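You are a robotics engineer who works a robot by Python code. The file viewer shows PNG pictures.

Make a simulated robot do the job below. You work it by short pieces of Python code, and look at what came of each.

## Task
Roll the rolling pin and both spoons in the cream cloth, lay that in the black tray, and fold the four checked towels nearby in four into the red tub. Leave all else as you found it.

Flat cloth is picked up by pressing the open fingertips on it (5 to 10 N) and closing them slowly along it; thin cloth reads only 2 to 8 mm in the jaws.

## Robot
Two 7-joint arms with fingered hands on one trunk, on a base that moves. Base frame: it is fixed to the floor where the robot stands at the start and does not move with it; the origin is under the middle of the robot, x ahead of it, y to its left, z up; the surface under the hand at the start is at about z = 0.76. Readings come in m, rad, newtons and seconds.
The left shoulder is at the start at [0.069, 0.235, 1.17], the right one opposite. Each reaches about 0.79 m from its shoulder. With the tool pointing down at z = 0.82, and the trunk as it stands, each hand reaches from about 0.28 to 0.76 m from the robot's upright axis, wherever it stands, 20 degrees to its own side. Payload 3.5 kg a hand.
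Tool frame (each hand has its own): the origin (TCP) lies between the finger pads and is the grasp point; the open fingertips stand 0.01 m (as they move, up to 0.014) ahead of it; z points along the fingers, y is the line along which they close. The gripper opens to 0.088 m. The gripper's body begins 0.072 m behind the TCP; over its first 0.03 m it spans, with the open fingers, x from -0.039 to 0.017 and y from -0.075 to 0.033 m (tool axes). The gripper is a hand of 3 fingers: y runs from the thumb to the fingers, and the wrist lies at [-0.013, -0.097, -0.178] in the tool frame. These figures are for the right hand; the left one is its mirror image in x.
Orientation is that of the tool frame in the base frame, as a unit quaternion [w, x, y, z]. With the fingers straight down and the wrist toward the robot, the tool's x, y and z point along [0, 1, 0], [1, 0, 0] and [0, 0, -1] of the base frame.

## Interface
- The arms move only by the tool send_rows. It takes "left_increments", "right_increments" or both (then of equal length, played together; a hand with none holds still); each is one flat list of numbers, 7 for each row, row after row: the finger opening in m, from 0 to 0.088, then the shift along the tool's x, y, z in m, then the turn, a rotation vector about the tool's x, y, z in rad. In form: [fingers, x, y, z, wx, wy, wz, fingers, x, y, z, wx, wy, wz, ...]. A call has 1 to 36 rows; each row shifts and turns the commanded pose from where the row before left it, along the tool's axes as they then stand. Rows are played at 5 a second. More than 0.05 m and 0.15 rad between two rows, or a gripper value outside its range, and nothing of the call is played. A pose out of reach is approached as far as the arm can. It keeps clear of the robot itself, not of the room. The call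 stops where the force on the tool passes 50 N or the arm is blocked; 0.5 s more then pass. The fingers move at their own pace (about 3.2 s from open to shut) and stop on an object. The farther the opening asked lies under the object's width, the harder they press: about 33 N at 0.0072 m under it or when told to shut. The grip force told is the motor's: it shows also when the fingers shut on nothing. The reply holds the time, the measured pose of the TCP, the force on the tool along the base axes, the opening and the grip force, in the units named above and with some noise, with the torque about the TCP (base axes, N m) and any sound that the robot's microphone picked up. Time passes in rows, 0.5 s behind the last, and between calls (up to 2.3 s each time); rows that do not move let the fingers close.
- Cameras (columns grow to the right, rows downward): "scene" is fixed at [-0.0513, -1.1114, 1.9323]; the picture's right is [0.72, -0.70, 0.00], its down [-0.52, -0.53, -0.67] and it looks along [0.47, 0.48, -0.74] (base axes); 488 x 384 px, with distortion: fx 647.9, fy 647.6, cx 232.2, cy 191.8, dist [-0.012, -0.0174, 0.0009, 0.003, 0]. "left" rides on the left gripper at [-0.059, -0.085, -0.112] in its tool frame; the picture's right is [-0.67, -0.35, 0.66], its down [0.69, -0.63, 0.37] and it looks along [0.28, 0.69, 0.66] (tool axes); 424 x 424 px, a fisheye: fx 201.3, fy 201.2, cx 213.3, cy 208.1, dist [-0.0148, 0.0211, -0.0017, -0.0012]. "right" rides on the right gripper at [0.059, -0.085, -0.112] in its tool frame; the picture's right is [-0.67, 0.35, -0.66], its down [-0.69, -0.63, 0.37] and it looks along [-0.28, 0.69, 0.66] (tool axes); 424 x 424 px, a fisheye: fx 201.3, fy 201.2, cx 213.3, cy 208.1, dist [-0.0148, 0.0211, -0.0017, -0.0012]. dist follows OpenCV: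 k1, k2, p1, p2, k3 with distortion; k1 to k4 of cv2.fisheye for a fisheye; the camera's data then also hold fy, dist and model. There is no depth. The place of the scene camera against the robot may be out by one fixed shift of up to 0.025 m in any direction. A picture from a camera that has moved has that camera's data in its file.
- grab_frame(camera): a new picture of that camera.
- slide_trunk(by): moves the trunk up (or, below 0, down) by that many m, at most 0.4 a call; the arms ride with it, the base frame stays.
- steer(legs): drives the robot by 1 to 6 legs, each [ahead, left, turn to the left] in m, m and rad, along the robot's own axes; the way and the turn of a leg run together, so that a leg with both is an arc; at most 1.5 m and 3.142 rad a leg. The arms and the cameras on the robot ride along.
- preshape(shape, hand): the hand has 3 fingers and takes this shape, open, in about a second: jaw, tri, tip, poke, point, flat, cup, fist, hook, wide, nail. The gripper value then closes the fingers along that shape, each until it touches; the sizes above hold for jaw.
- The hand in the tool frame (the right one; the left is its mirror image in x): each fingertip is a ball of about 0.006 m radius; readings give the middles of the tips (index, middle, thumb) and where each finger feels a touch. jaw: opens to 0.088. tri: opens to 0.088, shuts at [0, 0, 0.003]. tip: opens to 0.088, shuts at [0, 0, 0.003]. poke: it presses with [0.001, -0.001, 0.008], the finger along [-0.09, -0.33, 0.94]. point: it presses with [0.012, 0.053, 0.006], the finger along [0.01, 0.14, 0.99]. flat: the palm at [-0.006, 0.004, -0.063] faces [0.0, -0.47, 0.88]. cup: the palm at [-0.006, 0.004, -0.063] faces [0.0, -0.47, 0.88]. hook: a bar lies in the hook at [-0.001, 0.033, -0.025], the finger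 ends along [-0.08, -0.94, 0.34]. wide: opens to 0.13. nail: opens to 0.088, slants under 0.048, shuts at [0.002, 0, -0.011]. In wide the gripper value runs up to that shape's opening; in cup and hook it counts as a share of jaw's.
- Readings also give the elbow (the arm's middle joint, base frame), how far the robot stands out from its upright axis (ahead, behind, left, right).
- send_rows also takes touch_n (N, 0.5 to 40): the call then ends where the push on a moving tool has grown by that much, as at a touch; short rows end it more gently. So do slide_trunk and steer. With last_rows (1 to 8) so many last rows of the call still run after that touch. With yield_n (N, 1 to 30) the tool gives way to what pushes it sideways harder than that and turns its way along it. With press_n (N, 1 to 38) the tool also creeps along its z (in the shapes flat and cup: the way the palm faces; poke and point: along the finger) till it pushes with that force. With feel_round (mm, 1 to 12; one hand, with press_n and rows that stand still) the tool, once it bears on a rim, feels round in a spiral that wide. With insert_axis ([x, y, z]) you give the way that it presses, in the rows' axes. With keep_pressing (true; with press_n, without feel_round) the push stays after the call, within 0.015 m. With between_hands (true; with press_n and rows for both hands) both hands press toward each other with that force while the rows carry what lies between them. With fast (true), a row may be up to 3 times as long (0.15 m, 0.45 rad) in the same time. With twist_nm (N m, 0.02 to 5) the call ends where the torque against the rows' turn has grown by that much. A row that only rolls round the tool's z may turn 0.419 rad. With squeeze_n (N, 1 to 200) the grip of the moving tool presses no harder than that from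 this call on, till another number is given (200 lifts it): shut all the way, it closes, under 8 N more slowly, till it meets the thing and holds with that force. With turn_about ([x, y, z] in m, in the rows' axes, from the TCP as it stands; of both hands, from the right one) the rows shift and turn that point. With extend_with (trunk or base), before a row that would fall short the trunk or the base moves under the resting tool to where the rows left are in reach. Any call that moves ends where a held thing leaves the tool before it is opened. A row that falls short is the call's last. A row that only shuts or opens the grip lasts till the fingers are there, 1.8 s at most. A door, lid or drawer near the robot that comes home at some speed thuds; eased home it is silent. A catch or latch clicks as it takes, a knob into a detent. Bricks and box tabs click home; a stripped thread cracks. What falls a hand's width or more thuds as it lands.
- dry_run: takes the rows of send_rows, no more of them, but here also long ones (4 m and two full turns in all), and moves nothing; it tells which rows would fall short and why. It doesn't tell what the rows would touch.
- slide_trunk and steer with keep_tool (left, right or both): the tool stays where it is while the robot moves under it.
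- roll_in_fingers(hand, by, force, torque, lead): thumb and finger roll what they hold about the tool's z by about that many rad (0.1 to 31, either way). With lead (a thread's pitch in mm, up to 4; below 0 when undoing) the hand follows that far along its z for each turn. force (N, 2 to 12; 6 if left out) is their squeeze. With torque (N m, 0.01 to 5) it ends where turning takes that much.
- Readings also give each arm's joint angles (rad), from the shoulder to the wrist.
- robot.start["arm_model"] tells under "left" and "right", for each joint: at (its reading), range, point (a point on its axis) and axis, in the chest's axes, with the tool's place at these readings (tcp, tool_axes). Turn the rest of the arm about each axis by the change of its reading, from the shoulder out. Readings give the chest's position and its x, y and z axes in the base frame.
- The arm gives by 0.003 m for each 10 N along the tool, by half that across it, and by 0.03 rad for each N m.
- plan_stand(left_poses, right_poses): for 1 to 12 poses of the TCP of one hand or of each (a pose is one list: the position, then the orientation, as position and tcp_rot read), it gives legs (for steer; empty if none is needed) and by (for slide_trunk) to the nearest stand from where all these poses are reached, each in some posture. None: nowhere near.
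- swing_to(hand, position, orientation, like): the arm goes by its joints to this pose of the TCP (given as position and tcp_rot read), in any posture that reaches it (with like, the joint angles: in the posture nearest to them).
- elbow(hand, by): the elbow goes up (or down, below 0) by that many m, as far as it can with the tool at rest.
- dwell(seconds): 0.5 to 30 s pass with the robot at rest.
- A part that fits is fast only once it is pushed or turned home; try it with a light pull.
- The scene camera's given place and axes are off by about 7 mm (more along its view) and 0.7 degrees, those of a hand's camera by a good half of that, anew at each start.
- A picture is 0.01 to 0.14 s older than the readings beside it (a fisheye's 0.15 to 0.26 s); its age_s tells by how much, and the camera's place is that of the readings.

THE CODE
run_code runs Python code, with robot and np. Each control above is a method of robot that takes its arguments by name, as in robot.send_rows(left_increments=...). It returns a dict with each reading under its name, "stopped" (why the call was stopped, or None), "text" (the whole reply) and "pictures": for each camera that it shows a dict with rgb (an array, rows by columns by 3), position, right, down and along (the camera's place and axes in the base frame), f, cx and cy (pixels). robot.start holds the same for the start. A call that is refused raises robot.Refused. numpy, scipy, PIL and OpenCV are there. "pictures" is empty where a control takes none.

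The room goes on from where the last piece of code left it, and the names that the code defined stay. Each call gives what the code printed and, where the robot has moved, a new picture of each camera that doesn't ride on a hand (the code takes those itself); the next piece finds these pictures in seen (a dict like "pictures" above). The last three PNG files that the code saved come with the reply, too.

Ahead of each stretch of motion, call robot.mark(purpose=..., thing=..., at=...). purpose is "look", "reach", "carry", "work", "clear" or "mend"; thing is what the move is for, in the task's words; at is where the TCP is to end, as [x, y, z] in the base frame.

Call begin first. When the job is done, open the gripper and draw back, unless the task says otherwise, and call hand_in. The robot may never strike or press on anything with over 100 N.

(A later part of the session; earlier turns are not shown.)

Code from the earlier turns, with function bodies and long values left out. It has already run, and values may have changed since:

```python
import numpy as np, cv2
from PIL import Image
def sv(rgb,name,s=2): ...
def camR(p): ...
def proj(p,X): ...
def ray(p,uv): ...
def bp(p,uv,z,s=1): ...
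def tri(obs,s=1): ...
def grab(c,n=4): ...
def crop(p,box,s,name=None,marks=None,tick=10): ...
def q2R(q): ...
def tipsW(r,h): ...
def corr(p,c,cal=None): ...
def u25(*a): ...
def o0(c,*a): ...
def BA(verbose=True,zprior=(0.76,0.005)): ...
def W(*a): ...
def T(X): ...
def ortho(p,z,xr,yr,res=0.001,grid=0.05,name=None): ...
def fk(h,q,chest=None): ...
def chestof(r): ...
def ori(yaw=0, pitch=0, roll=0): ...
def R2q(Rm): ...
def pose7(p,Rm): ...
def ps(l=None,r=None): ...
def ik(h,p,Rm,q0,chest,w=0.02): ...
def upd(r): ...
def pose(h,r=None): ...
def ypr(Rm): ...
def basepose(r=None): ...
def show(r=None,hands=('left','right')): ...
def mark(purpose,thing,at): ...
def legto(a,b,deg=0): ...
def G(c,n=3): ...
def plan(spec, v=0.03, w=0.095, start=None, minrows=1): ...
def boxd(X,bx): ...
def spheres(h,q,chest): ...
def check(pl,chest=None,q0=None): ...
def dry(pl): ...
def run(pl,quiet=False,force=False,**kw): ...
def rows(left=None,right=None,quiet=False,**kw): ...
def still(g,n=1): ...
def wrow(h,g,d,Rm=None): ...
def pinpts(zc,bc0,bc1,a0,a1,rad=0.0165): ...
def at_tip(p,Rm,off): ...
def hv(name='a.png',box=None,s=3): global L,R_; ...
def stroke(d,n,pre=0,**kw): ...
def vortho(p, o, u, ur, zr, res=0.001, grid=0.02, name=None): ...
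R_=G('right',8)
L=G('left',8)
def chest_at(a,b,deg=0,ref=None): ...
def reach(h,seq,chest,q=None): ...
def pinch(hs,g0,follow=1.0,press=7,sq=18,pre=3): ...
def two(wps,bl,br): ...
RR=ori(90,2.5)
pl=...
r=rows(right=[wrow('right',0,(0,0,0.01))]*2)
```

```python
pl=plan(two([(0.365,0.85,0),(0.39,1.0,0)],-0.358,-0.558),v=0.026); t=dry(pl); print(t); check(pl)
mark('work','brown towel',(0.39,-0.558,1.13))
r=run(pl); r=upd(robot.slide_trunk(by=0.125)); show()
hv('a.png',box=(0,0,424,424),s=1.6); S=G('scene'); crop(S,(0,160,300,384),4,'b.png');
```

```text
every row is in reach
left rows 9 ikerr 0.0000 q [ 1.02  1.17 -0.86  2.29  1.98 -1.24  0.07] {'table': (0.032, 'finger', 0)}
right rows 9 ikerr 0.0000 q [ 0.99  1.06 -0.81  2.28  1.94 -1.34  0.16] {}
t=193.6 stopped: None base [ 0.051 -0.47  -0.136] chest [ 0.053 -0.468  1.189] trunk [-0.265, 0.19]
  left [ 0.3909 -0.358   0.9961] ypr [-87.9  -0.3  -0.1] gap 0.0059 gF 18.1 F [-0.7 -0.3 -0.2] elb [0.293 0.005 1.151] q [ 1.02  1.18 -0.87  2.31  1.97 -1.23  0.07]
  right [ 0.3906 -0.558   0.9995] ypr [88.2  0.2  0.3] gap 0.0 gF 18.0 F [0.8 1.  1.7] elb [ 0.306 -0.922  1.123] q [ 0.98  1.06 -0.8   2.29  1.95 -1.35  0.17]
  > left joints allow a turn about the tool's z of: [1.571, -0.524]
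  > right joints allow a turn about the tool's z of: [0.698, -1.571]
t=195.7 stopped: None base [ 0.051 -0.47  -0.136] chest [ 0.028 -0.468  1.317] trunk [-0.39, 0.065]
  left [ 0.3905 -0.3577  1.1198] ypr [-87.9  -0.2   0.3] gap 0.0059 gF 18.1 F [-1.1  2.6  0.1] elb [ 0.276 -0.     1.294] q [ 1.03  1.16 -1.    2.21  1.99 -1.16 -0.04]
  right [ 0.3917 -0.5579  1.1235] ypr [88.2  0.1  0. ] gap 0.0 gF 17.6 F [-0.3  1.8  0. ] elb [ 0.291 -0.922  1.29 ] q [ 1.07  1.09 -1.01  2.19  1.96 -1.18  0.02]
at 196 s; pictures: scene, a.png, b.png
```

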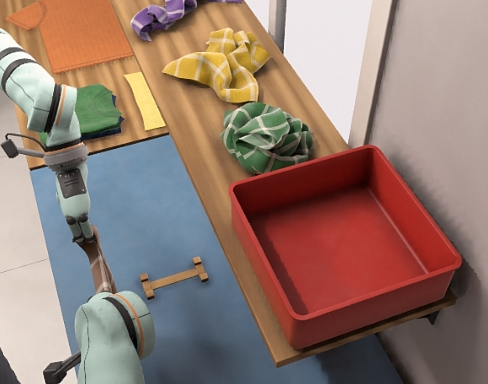

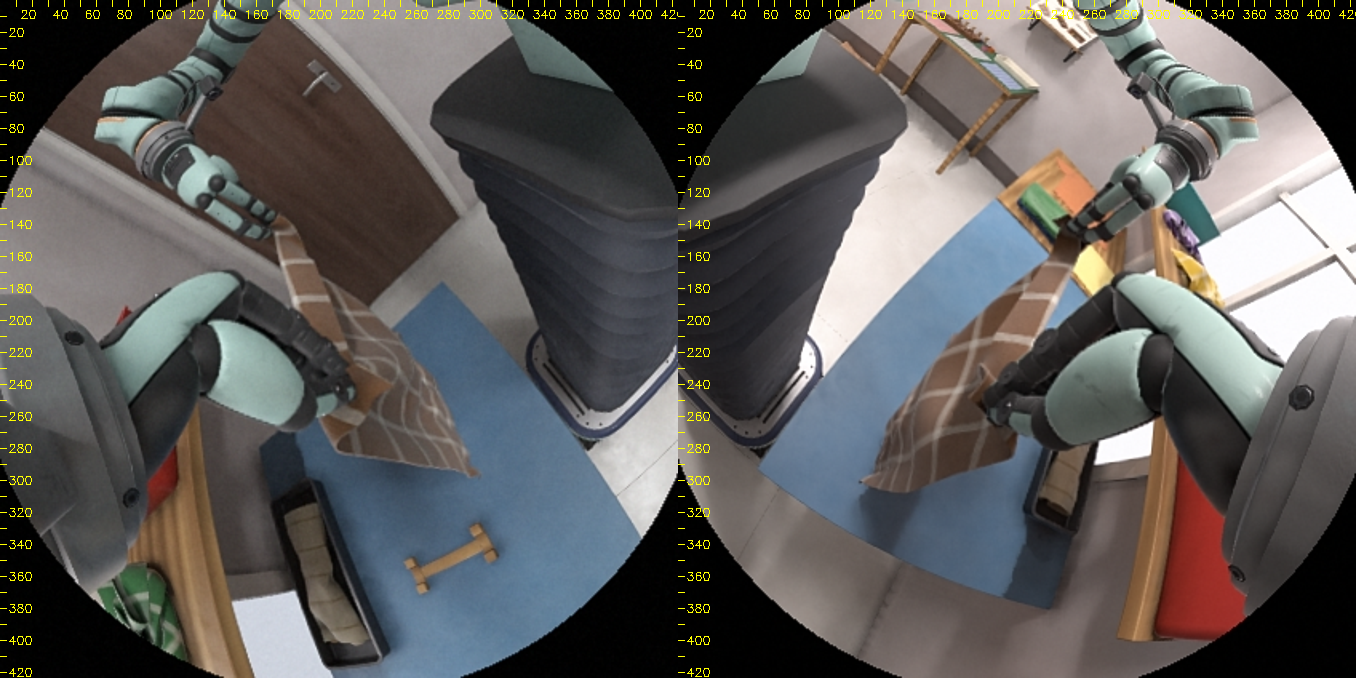

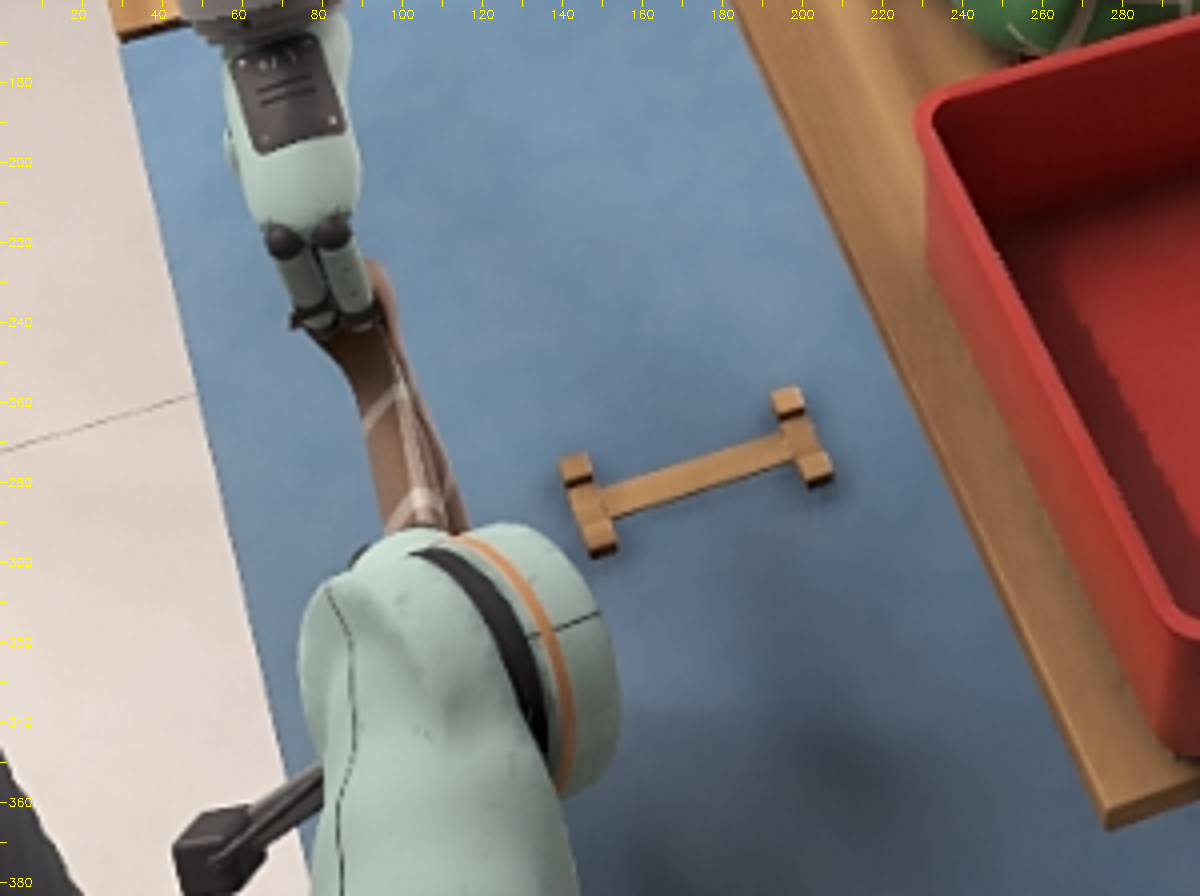

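```python
for uv in [(232,291),(287,235),(330,200)]: print('floor',T(bp(L,uv,0.0)))
a=vortho(L,(0.405,0),(0,-1),(0.26,0.66),(0.72,1.16),0.0008); b=vortho(R_,(0.405,0),(0,-1),(0.26,0.66),(0.72,1.16),0.0008)
Image.fromarray(np.hstack([a,b])).save('a.png')
Image.fromarray(np.hstack([crop(L,(170,190,320,320),4.5),crop(R_,(100,190,250,320),4.5)])).save('b.png')
crop(L,(160,290,260,424),7,'c.png');
```

```text
floor [ 1.0647 -0.7601  0.    ]
floor [ 0.5047 -0.8531  0.    ]
floor [ 0.1341 -0.8358  0.    ]
at 196 s; pictures: a.png, b.png, c.png
```

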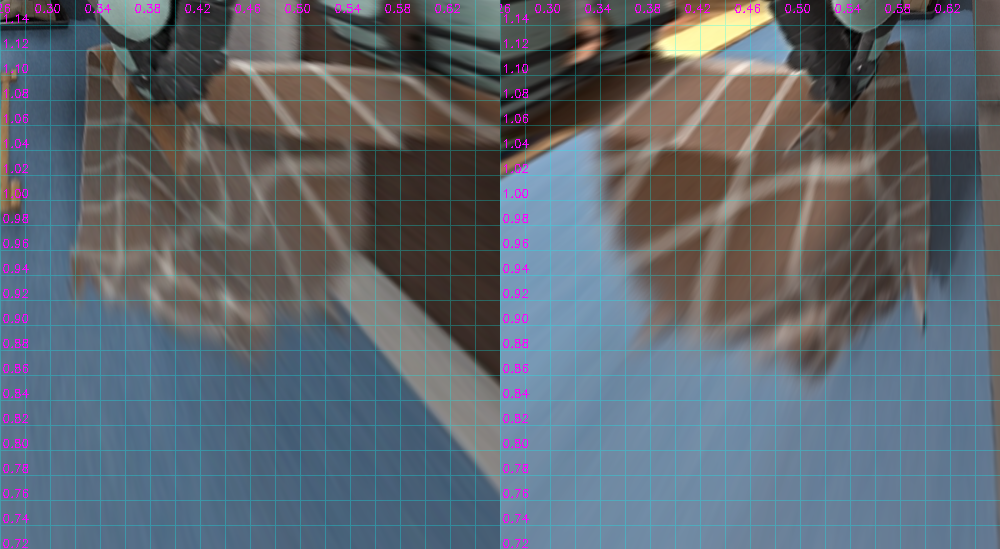

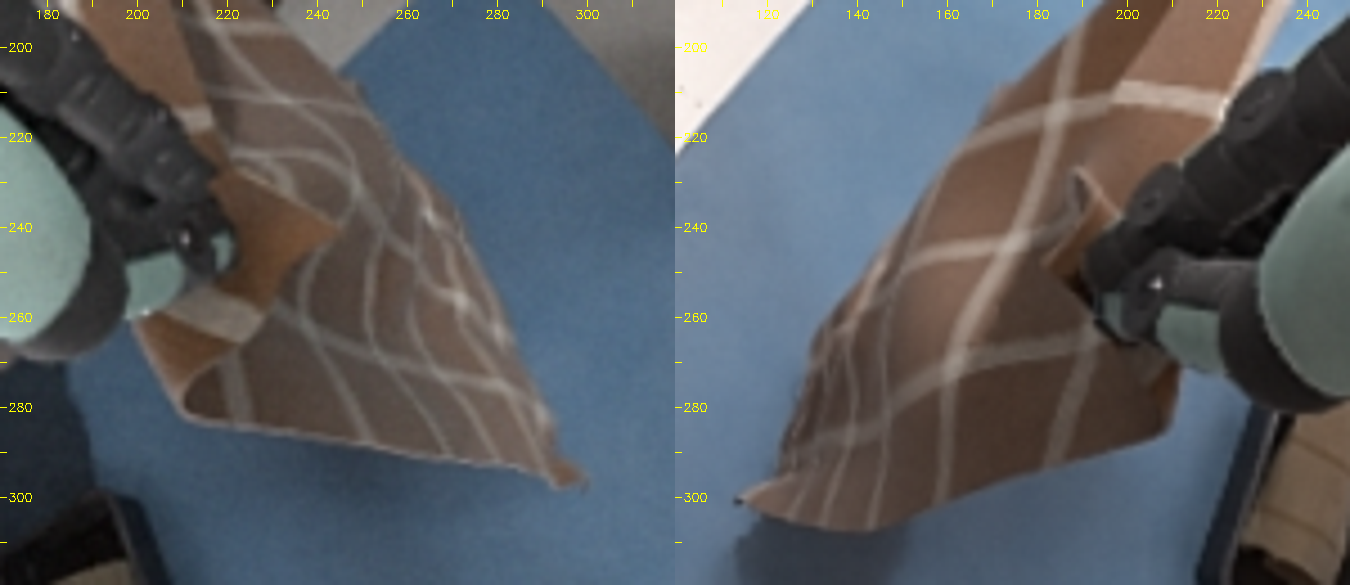

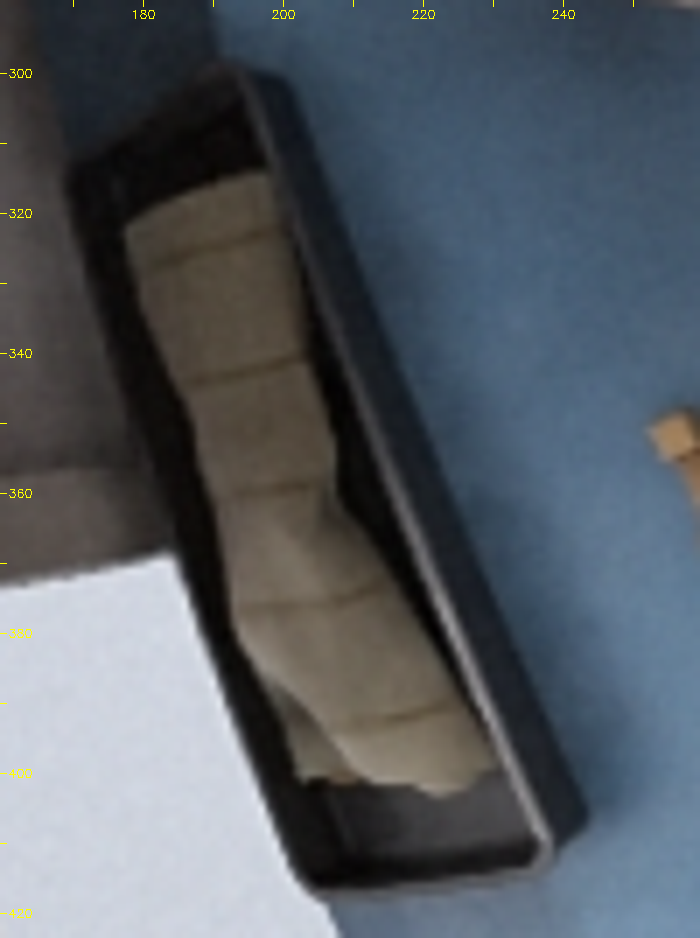

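```python
for uv in [(232,189),(286,136)]: print('floor',T(bp(L,uv,0.0)))
X,e=tri([(L,(298,296)),(R_,(171,209))]); print('BL',T(X),e)
X,e=tri([(L,(247,207)),(R_,(114,300))]); print('BR',T(X),e)
print('leg foot',T(bp(L,(303,238),0.0)))
```

```text
floor [ 0.6586 -1.5335  0.    ]
floor [-0.0165 -1.5457  0.    ]
BL [ 0.4216 -0.3338  0.8414] [0.0072, 0.0072]
BR [ 0.4216 -0.5898  0.836 ] [0.0023, 0.0023]
leg foot [ 0.4297 -0.7615  0.    ]
at 196 s; pictures: none, as the robot has not moved
```

```python
bl,br=-0.360,-0.564
pl=plan(two([(0.345,1.11,0,3),(0.365,1.065,-5,2),(0.46,0.99,-22),(0.58,0.885,-35)],bl,br),v=0.022,w=0.08); t=dry(pl); print(t); check(pl)
if 'every' in t:
    mark('work','brown towel',(0.385,-0.564,0.772))
    r=run(pl); hv('a.png',box=(0,0,424,424),s=1.6); S=G('scene'); crop(S,(40,230,300,384),4.5,'b.png')
    Image.fromarray(np.hstack([ortho(p,0.762,(0.28,0.64),(-0.66,-0.28),0.0008,grid=0.02) for p in (S,L,R_)])).save('c.png')
```

```text
every row is in reach
left rows 18 ikerr 0.0000 q [ 0.77  0.66 -1.17  1.34  1.27 -0.42 -0.92] {}
right rows 18 ikerr 0.0000 q [ 0.78  0.64 -1.18  1.33  1.24 -0.42 -0.88] {}
t=202.8 stopped: None base [ 0.051 -0.47  -0.136] chest [ 0.028 -0.468  1.316] trunk [-0.39, 0.065]
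  left [ 0.579  -0.3601  0.8849] ypr [-88.   -0.2  34.8] gap 0.0062 gF 17.8 F [ 0.1  0.7 -2.2] elb [ 0.286 -0.089  1.151] q [ 0.76  0.67 -1.16  1.36  1.25 -0.44 -0.89]
  right [ 0.5791 -0.5655  0.8858] ypr [ 87.9  -0.4 -34.7] gap 0.0 gF 17.7 F [ 1.1  0.  -2.1] elb [ 0.291 -0.841  1.152] q [ 0.78  0.65 -1.19  1.35  1.2  -0.44 -0.82]
  > left joints allow a turn about the tool's z of: [4.712, -1.222]
  > right joints allow a turn about the tool's z of: [1.222, -4.712]
at 203 s; pictures: scene, a.png, b.png, c.png
```

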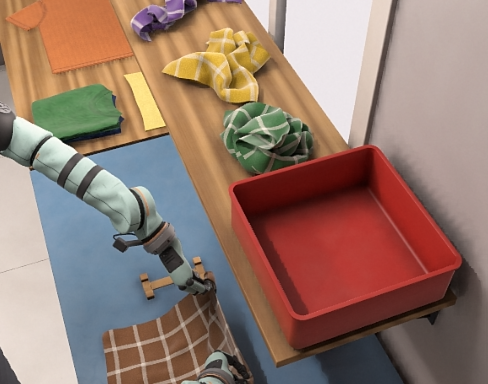

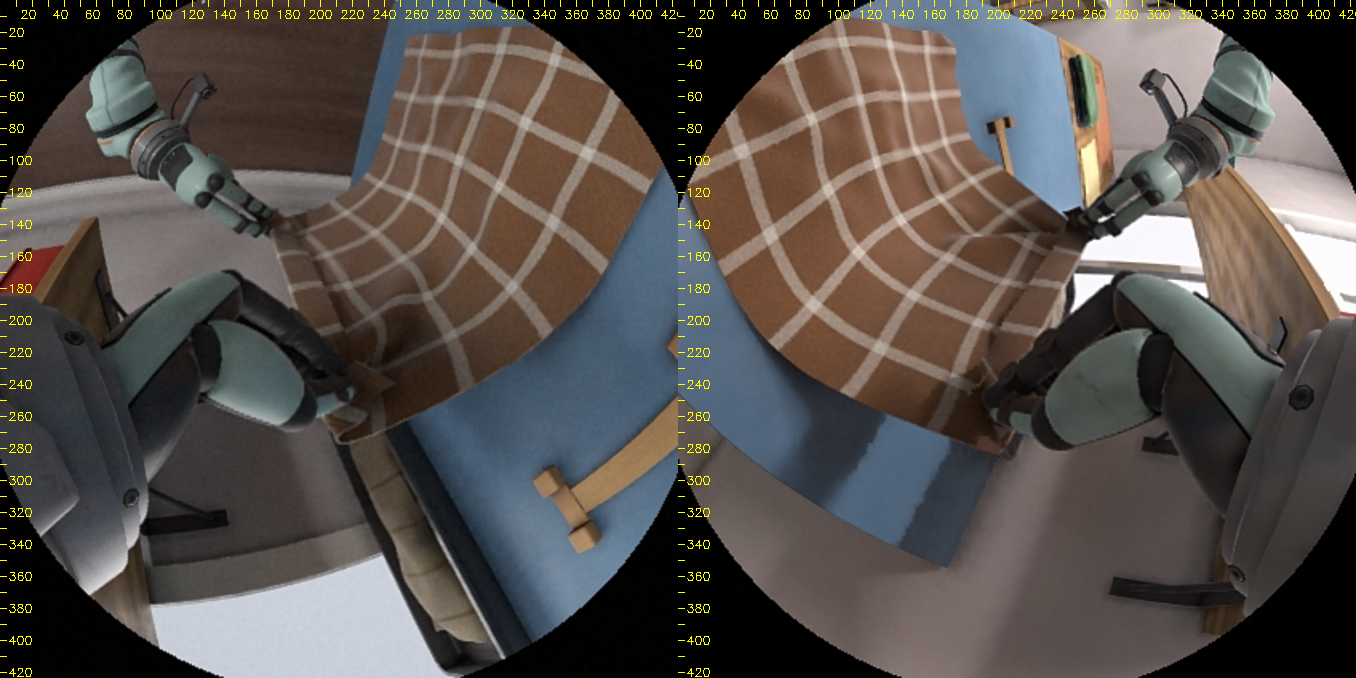

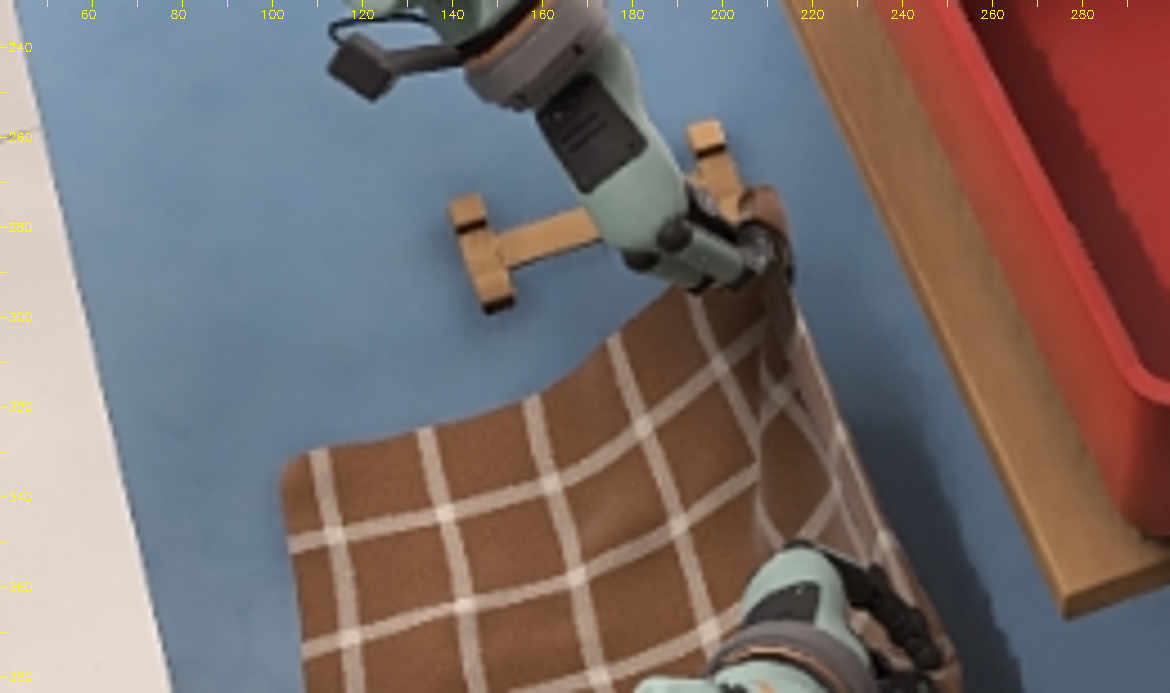

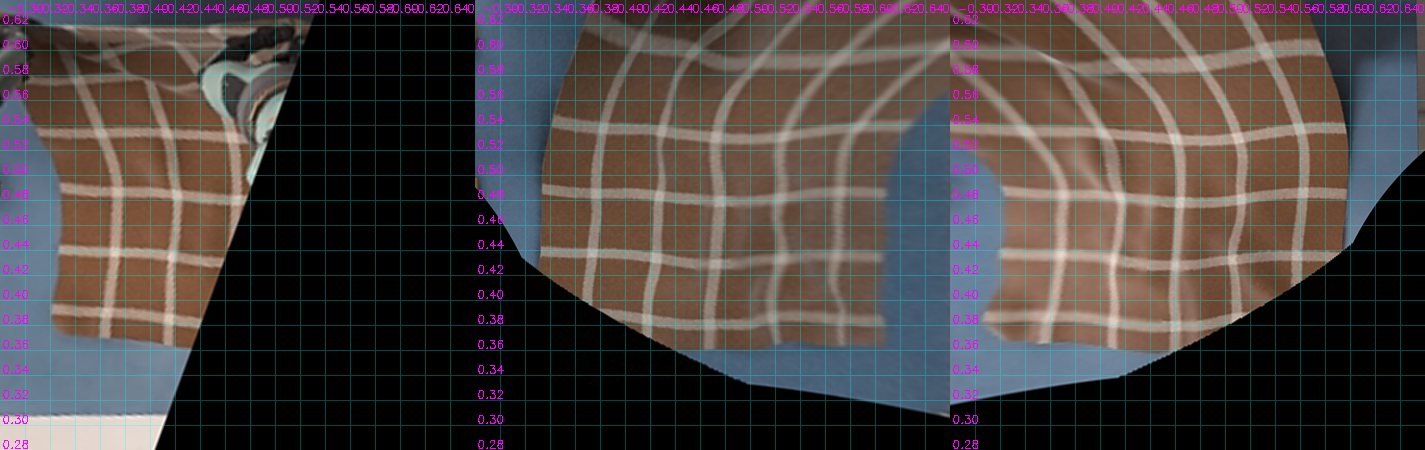

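```python
bl,br=-0.361,-0.565
sp=two([(0.51,0.875,-20),(0.43,0.83,-6),(0.392,0.792,0),(0.383,0.773,0,2)],bl,br)
sp['left']=[((p[0][0]+0.004,p[0][1],p[0][2]),)+p[1:] for p in sp['left']]; sp['right']=[((p[0][0]-0.003,p[0][1],p[0][2]),)+p[1:] for p in sp['right']]
pl=plan(sp,v=0.022,w=0.08); t=dry(pl); print(t); check(pl)
r=run(pl)
def unpinch(hs,g=0.032,follow=1.0,press=5):
    n=int(np.ceil(g/0.0055)); kw={h:[[g,0,-(follow[h] if isinstance(follow,dict) else follow)*(g-0.004)/2/n,0,0,0,0]]*n+still(g,1) for h in hs}
    return rows(**kw,**({'press_n':press} if press else {}),quiet=True)
hv('a.png',box=(20,20,404,404),s=1.8)
Image.fromarray(np.hstack([ortho(p,0.765,(0.32,0.58),(-0.66,-0.28),0.0006,grid=0.02) for p in (L,R_)])).save('c.png')
```

```text
every row is in reach
left rows 12 ikerr 0.0000 q [ 0.59  0.66 -1.3   1.38  1.68 -0.66 -0.87] {'table': (0.035, 'finger', 12)}
right rows 12 ikerr 0.0000 q [ 0.6   0.65 -1.34  1.4   1.64 -0.63 -0.83] {'table': (0.035, 'finger', 12)}
t=205.6 stopped: None base [ 0.052 -0.47  -0.136] chest [ 0.027 -0.468  1.316] trunk [-0.39, 0.065]
  left [ 0.3862 -0.3609  0.7733] ypr [-88.2   0.2  -0.3] gap 0.0062 gF 17.7 F [-0.3  0.3 -1.2] elb [ 0.242 -0.081  1.114] q [ 0.59  0.66 -1.3   1.39  1.69 -0.66 -0.88]
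  right [ 0.3801 -0.5634  0.7738] ypr [87.9  0.2 -0.1] gap 0.0 gF 18.1 F [2.5 1.1 4.4] elb [ 0.244 -0.852  1.114] q [ 0.6   0.65 -1.33  1.41  1.62 -0.63 -0.82]
  > left joints allow a turn about the tool's z of: [4.538, -1.745]
  > right joints allow a turn about the tool's z of: [1.745, -4.538]
at 206 s; pictures: scene, a.png, c.png
```

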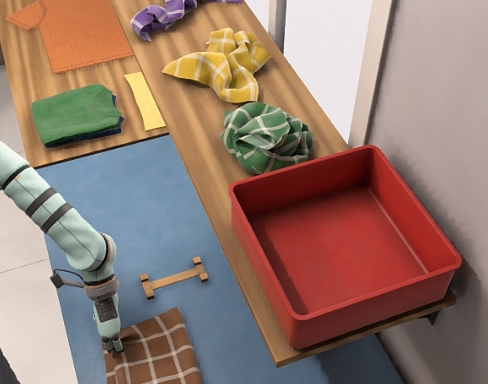

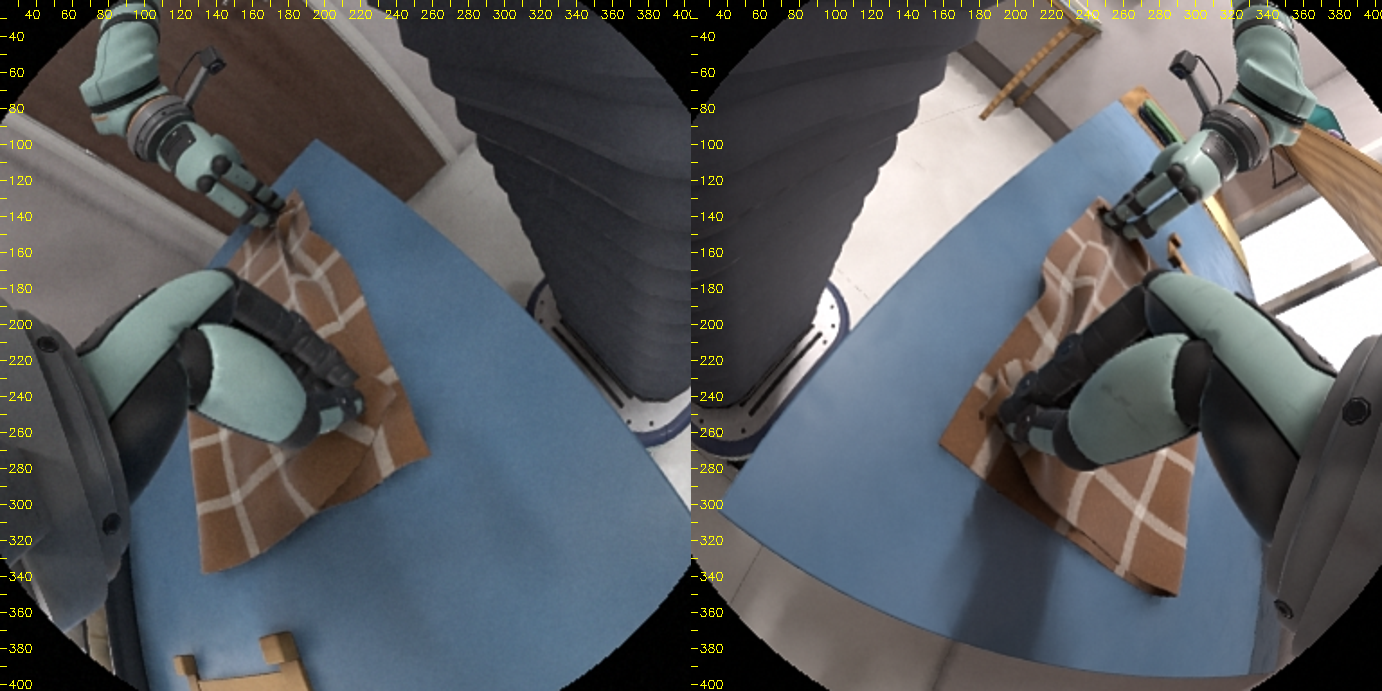

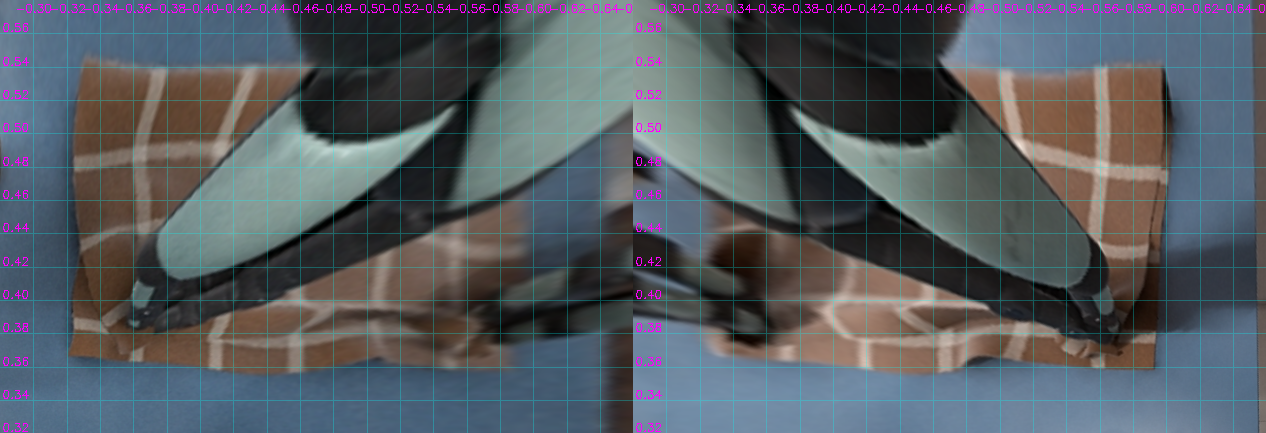

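```python
r=rows(left=[wrow('left',0,(-0.002,0.002,0))],right=[wrow('right',0,(-0.005,-0.012,0))],quiet=True)
mark('clear','brown towel',(0.40,-0.57,0.82))
r=unpinch(['left','right'],follow={'left':1,'right':0.4},press=4)
pl=plan({'left':[((0.39,-0.34,0.81),None,0.04)],'right':[((0.385,-0.58,0.81),None,0.04)]},v=0.02); r=run(pl)
hv('a.png',box=(20,20,404,404),s=1.8); S=G('scene'); crop(S,(40,230,300,384),4.5,'b.png')
Image.fromarray(np.hstack([ortho(p,0.765,(0.32,0.58),(-0.66,-0.28),0.0006,grid=0.02) for p in (L,R_)])).save('c.png')
```

```text
t=208.9 stopped: None base [ 0.051 -0.47  -0.136] chest [ 0.027 -0.468  1.316] trunk [-0.39, 0.065]
  left [ 0.3897 -0.3395  0.8087] ypr [-88.2   0.2  -0.2] gap 0.0394 gF 0.0 F [ 0.1 -0.3 -1.4] elb [ 0.242 -0.053  1.138] q [ 0.61  0.78 -1.28  1.54  1.69 -0.7  -0.81]
  right [ 0.3852 -0.58    0.8093] ypr [87.9  0.2 -0.1] gap 0.0386 gF 0.1 F [ 1.   0.4 -0.1] elb [ 0.246 -0.877  1.136] q [ 0.63  0.76 -1.32  1.56  1.62 -0.67 -0.73]
  > left joints allow a turn about the tool's z of: [4.538, -2.094]
  > right joints allow a turn about the tool's z of: [1.92, -4.538]
at 209 s; pictures: scene, a.png, b.png, c.png
```

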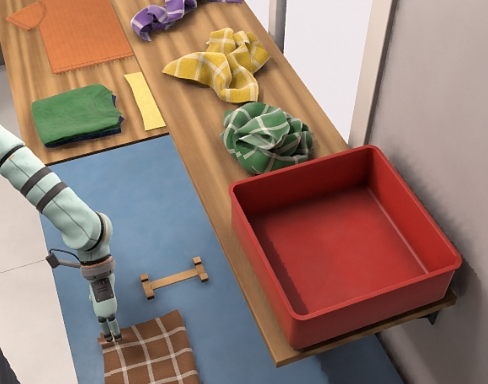

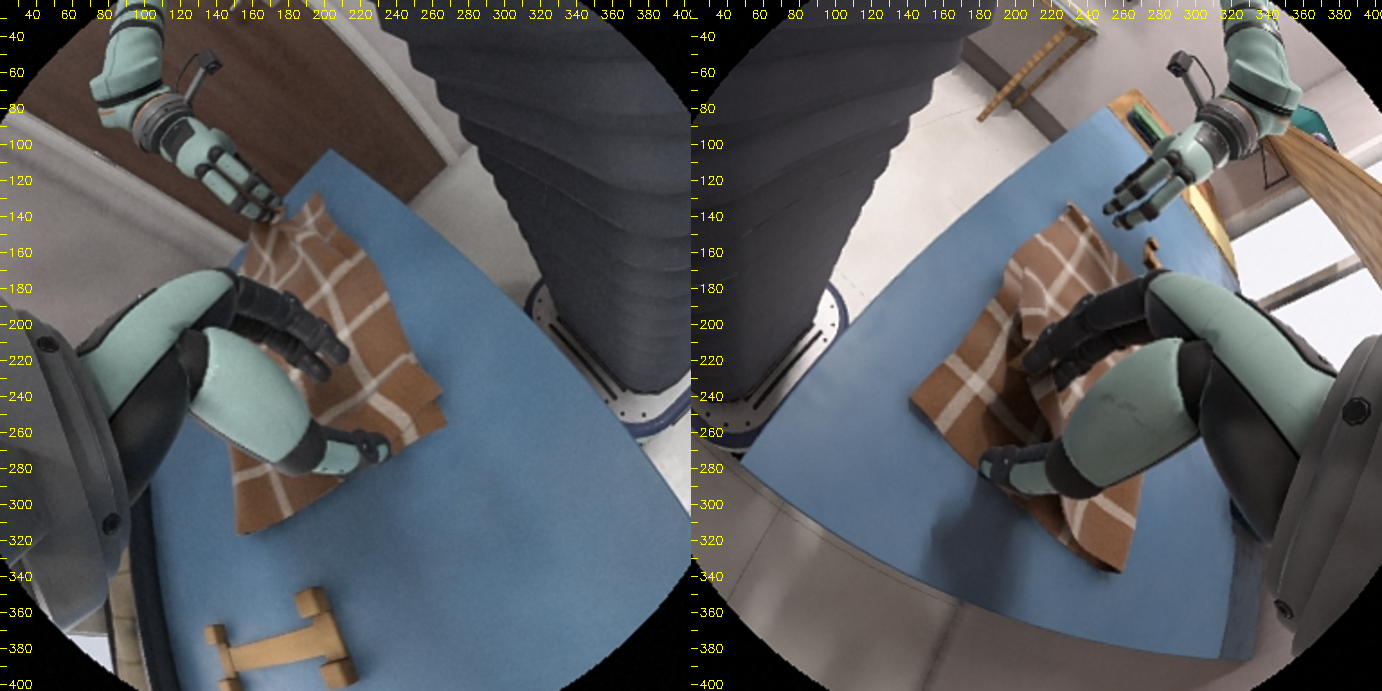

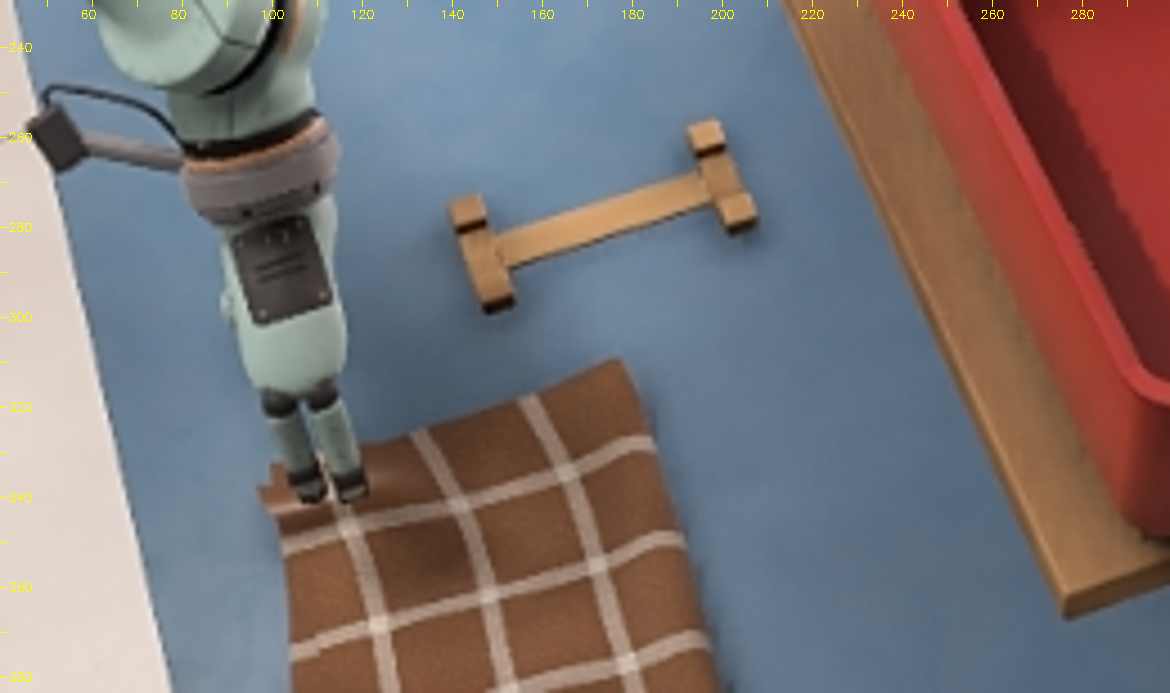

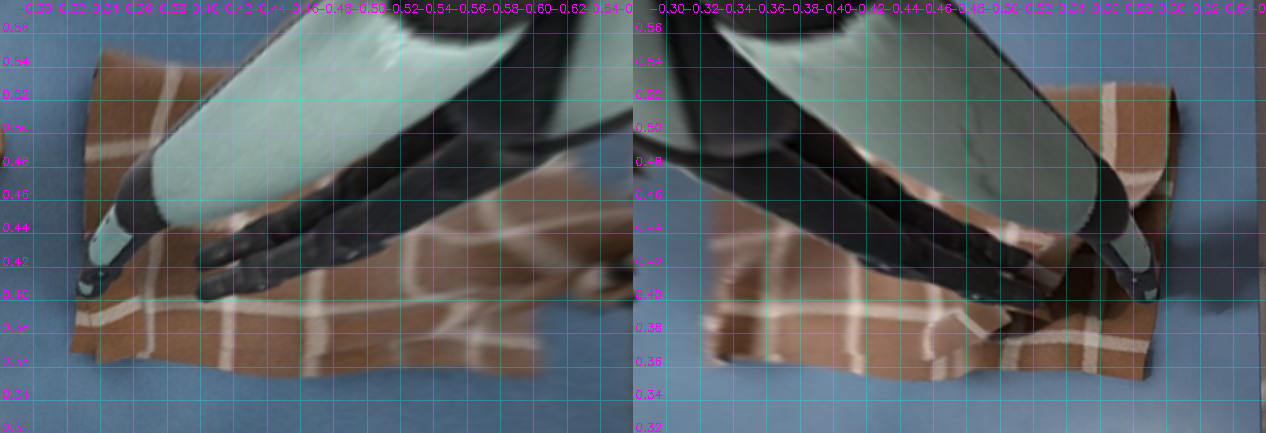

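```python
L=G('left',6); R_=G('right',6); print(r['right_fingertips'])
Image.fromarray(np.hstack([crop(L,(130,100,230,200),6.5),crop(R_,(150,180,250,280),6.5)])).save('a.png')
```

```text
[[0.0048, 0.0262, 0.0039], [-0.0091, 0.0256, 0.0039], [0.0, -0.0259, 0.003]]
at 209 s; pictures: a.png
```

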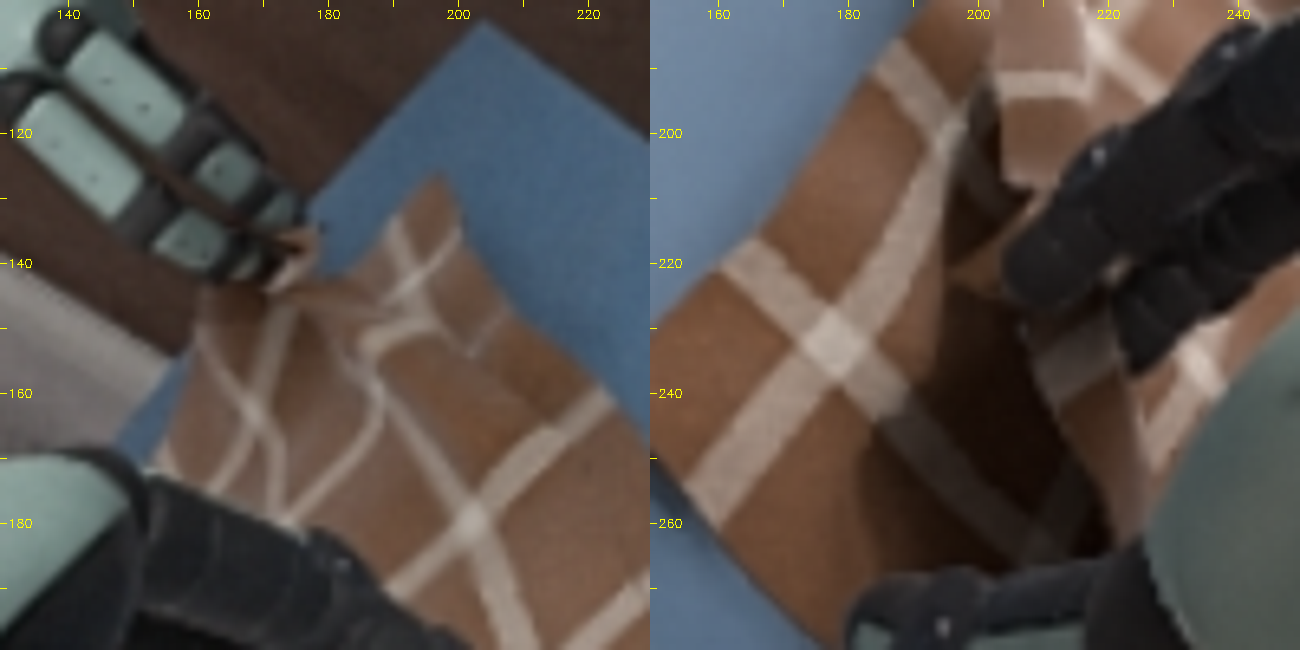

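```python
mark('mend','brown towel',(0.372,-0.624,0.773))
pl=plan({'right':[((0.373,-0.612,0.79),ori(88,-2),0.088,4),((0.371,-0.624,0.7745),ori(88,-2),0.088,5)]},v=0.015); pl['right']['rows'][:,0]=0.088
r=run(pl,quiet=True)
r=upd(robot.preshape(shape='tip',hand='right')); show(hands=['right']); print(r['right_fingertips'])
pl=plan({'right':[((0.373,-0.626,0.805),None,0.088)]},v=0.015); r=run(pl)
hv('a.png',box=(20,20,404,404),s=1.8)
Image.fromarray(np.hstack([ortho(p,0.765,(0.32,0.58),(-0.66,-0.28),0.0006,grid=0.02) for p in (L,R_)])).save('c.png')
```

```text
t=212.2 stopped: None base [ 0.051 -0.47  -0.136] chest [ 0.027 -0.468  1.316] trunk [-0.39, 0.065]
  right [ 0.3716 -0.6244  0.7741] ypr [87.9 -2.1 -0.2] gap 0.0821 gF 0.1 F [0.2 0.3 0.8] elb [ 0.226 -0.887  1.129] q [ 0.55  0.78 -1.31  1.48  1.68 -0.65 -0.9 ]
[[-0.0003, 0.0492, 0.0013], [-0.0079, -0.0027, -0.0351], [-0.0006, -0.0497, 0.0013]]
t=213.3 stopped: None base [ 0.051 -0.47  -0.136] chest [ 0.027 -0.468  1.316] trunk [-0.39, 0.065]
  right [ 0.3732 -0.6256  0.8055] ypr [87.9 -2.1 -0.2] gap 0.0824 gF 0.1 F [ 2.9  0.5 -2.3] elb [ 0.23  -0.903  1.147] q [ 0.59  0.86 -1.31  1.6   1.64 -0.68 -0.78]
  > right joints allow a turn about the tool's z of: [2.094, -4.538]
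at 213 s; pictures: scene, a.png, c.png
```

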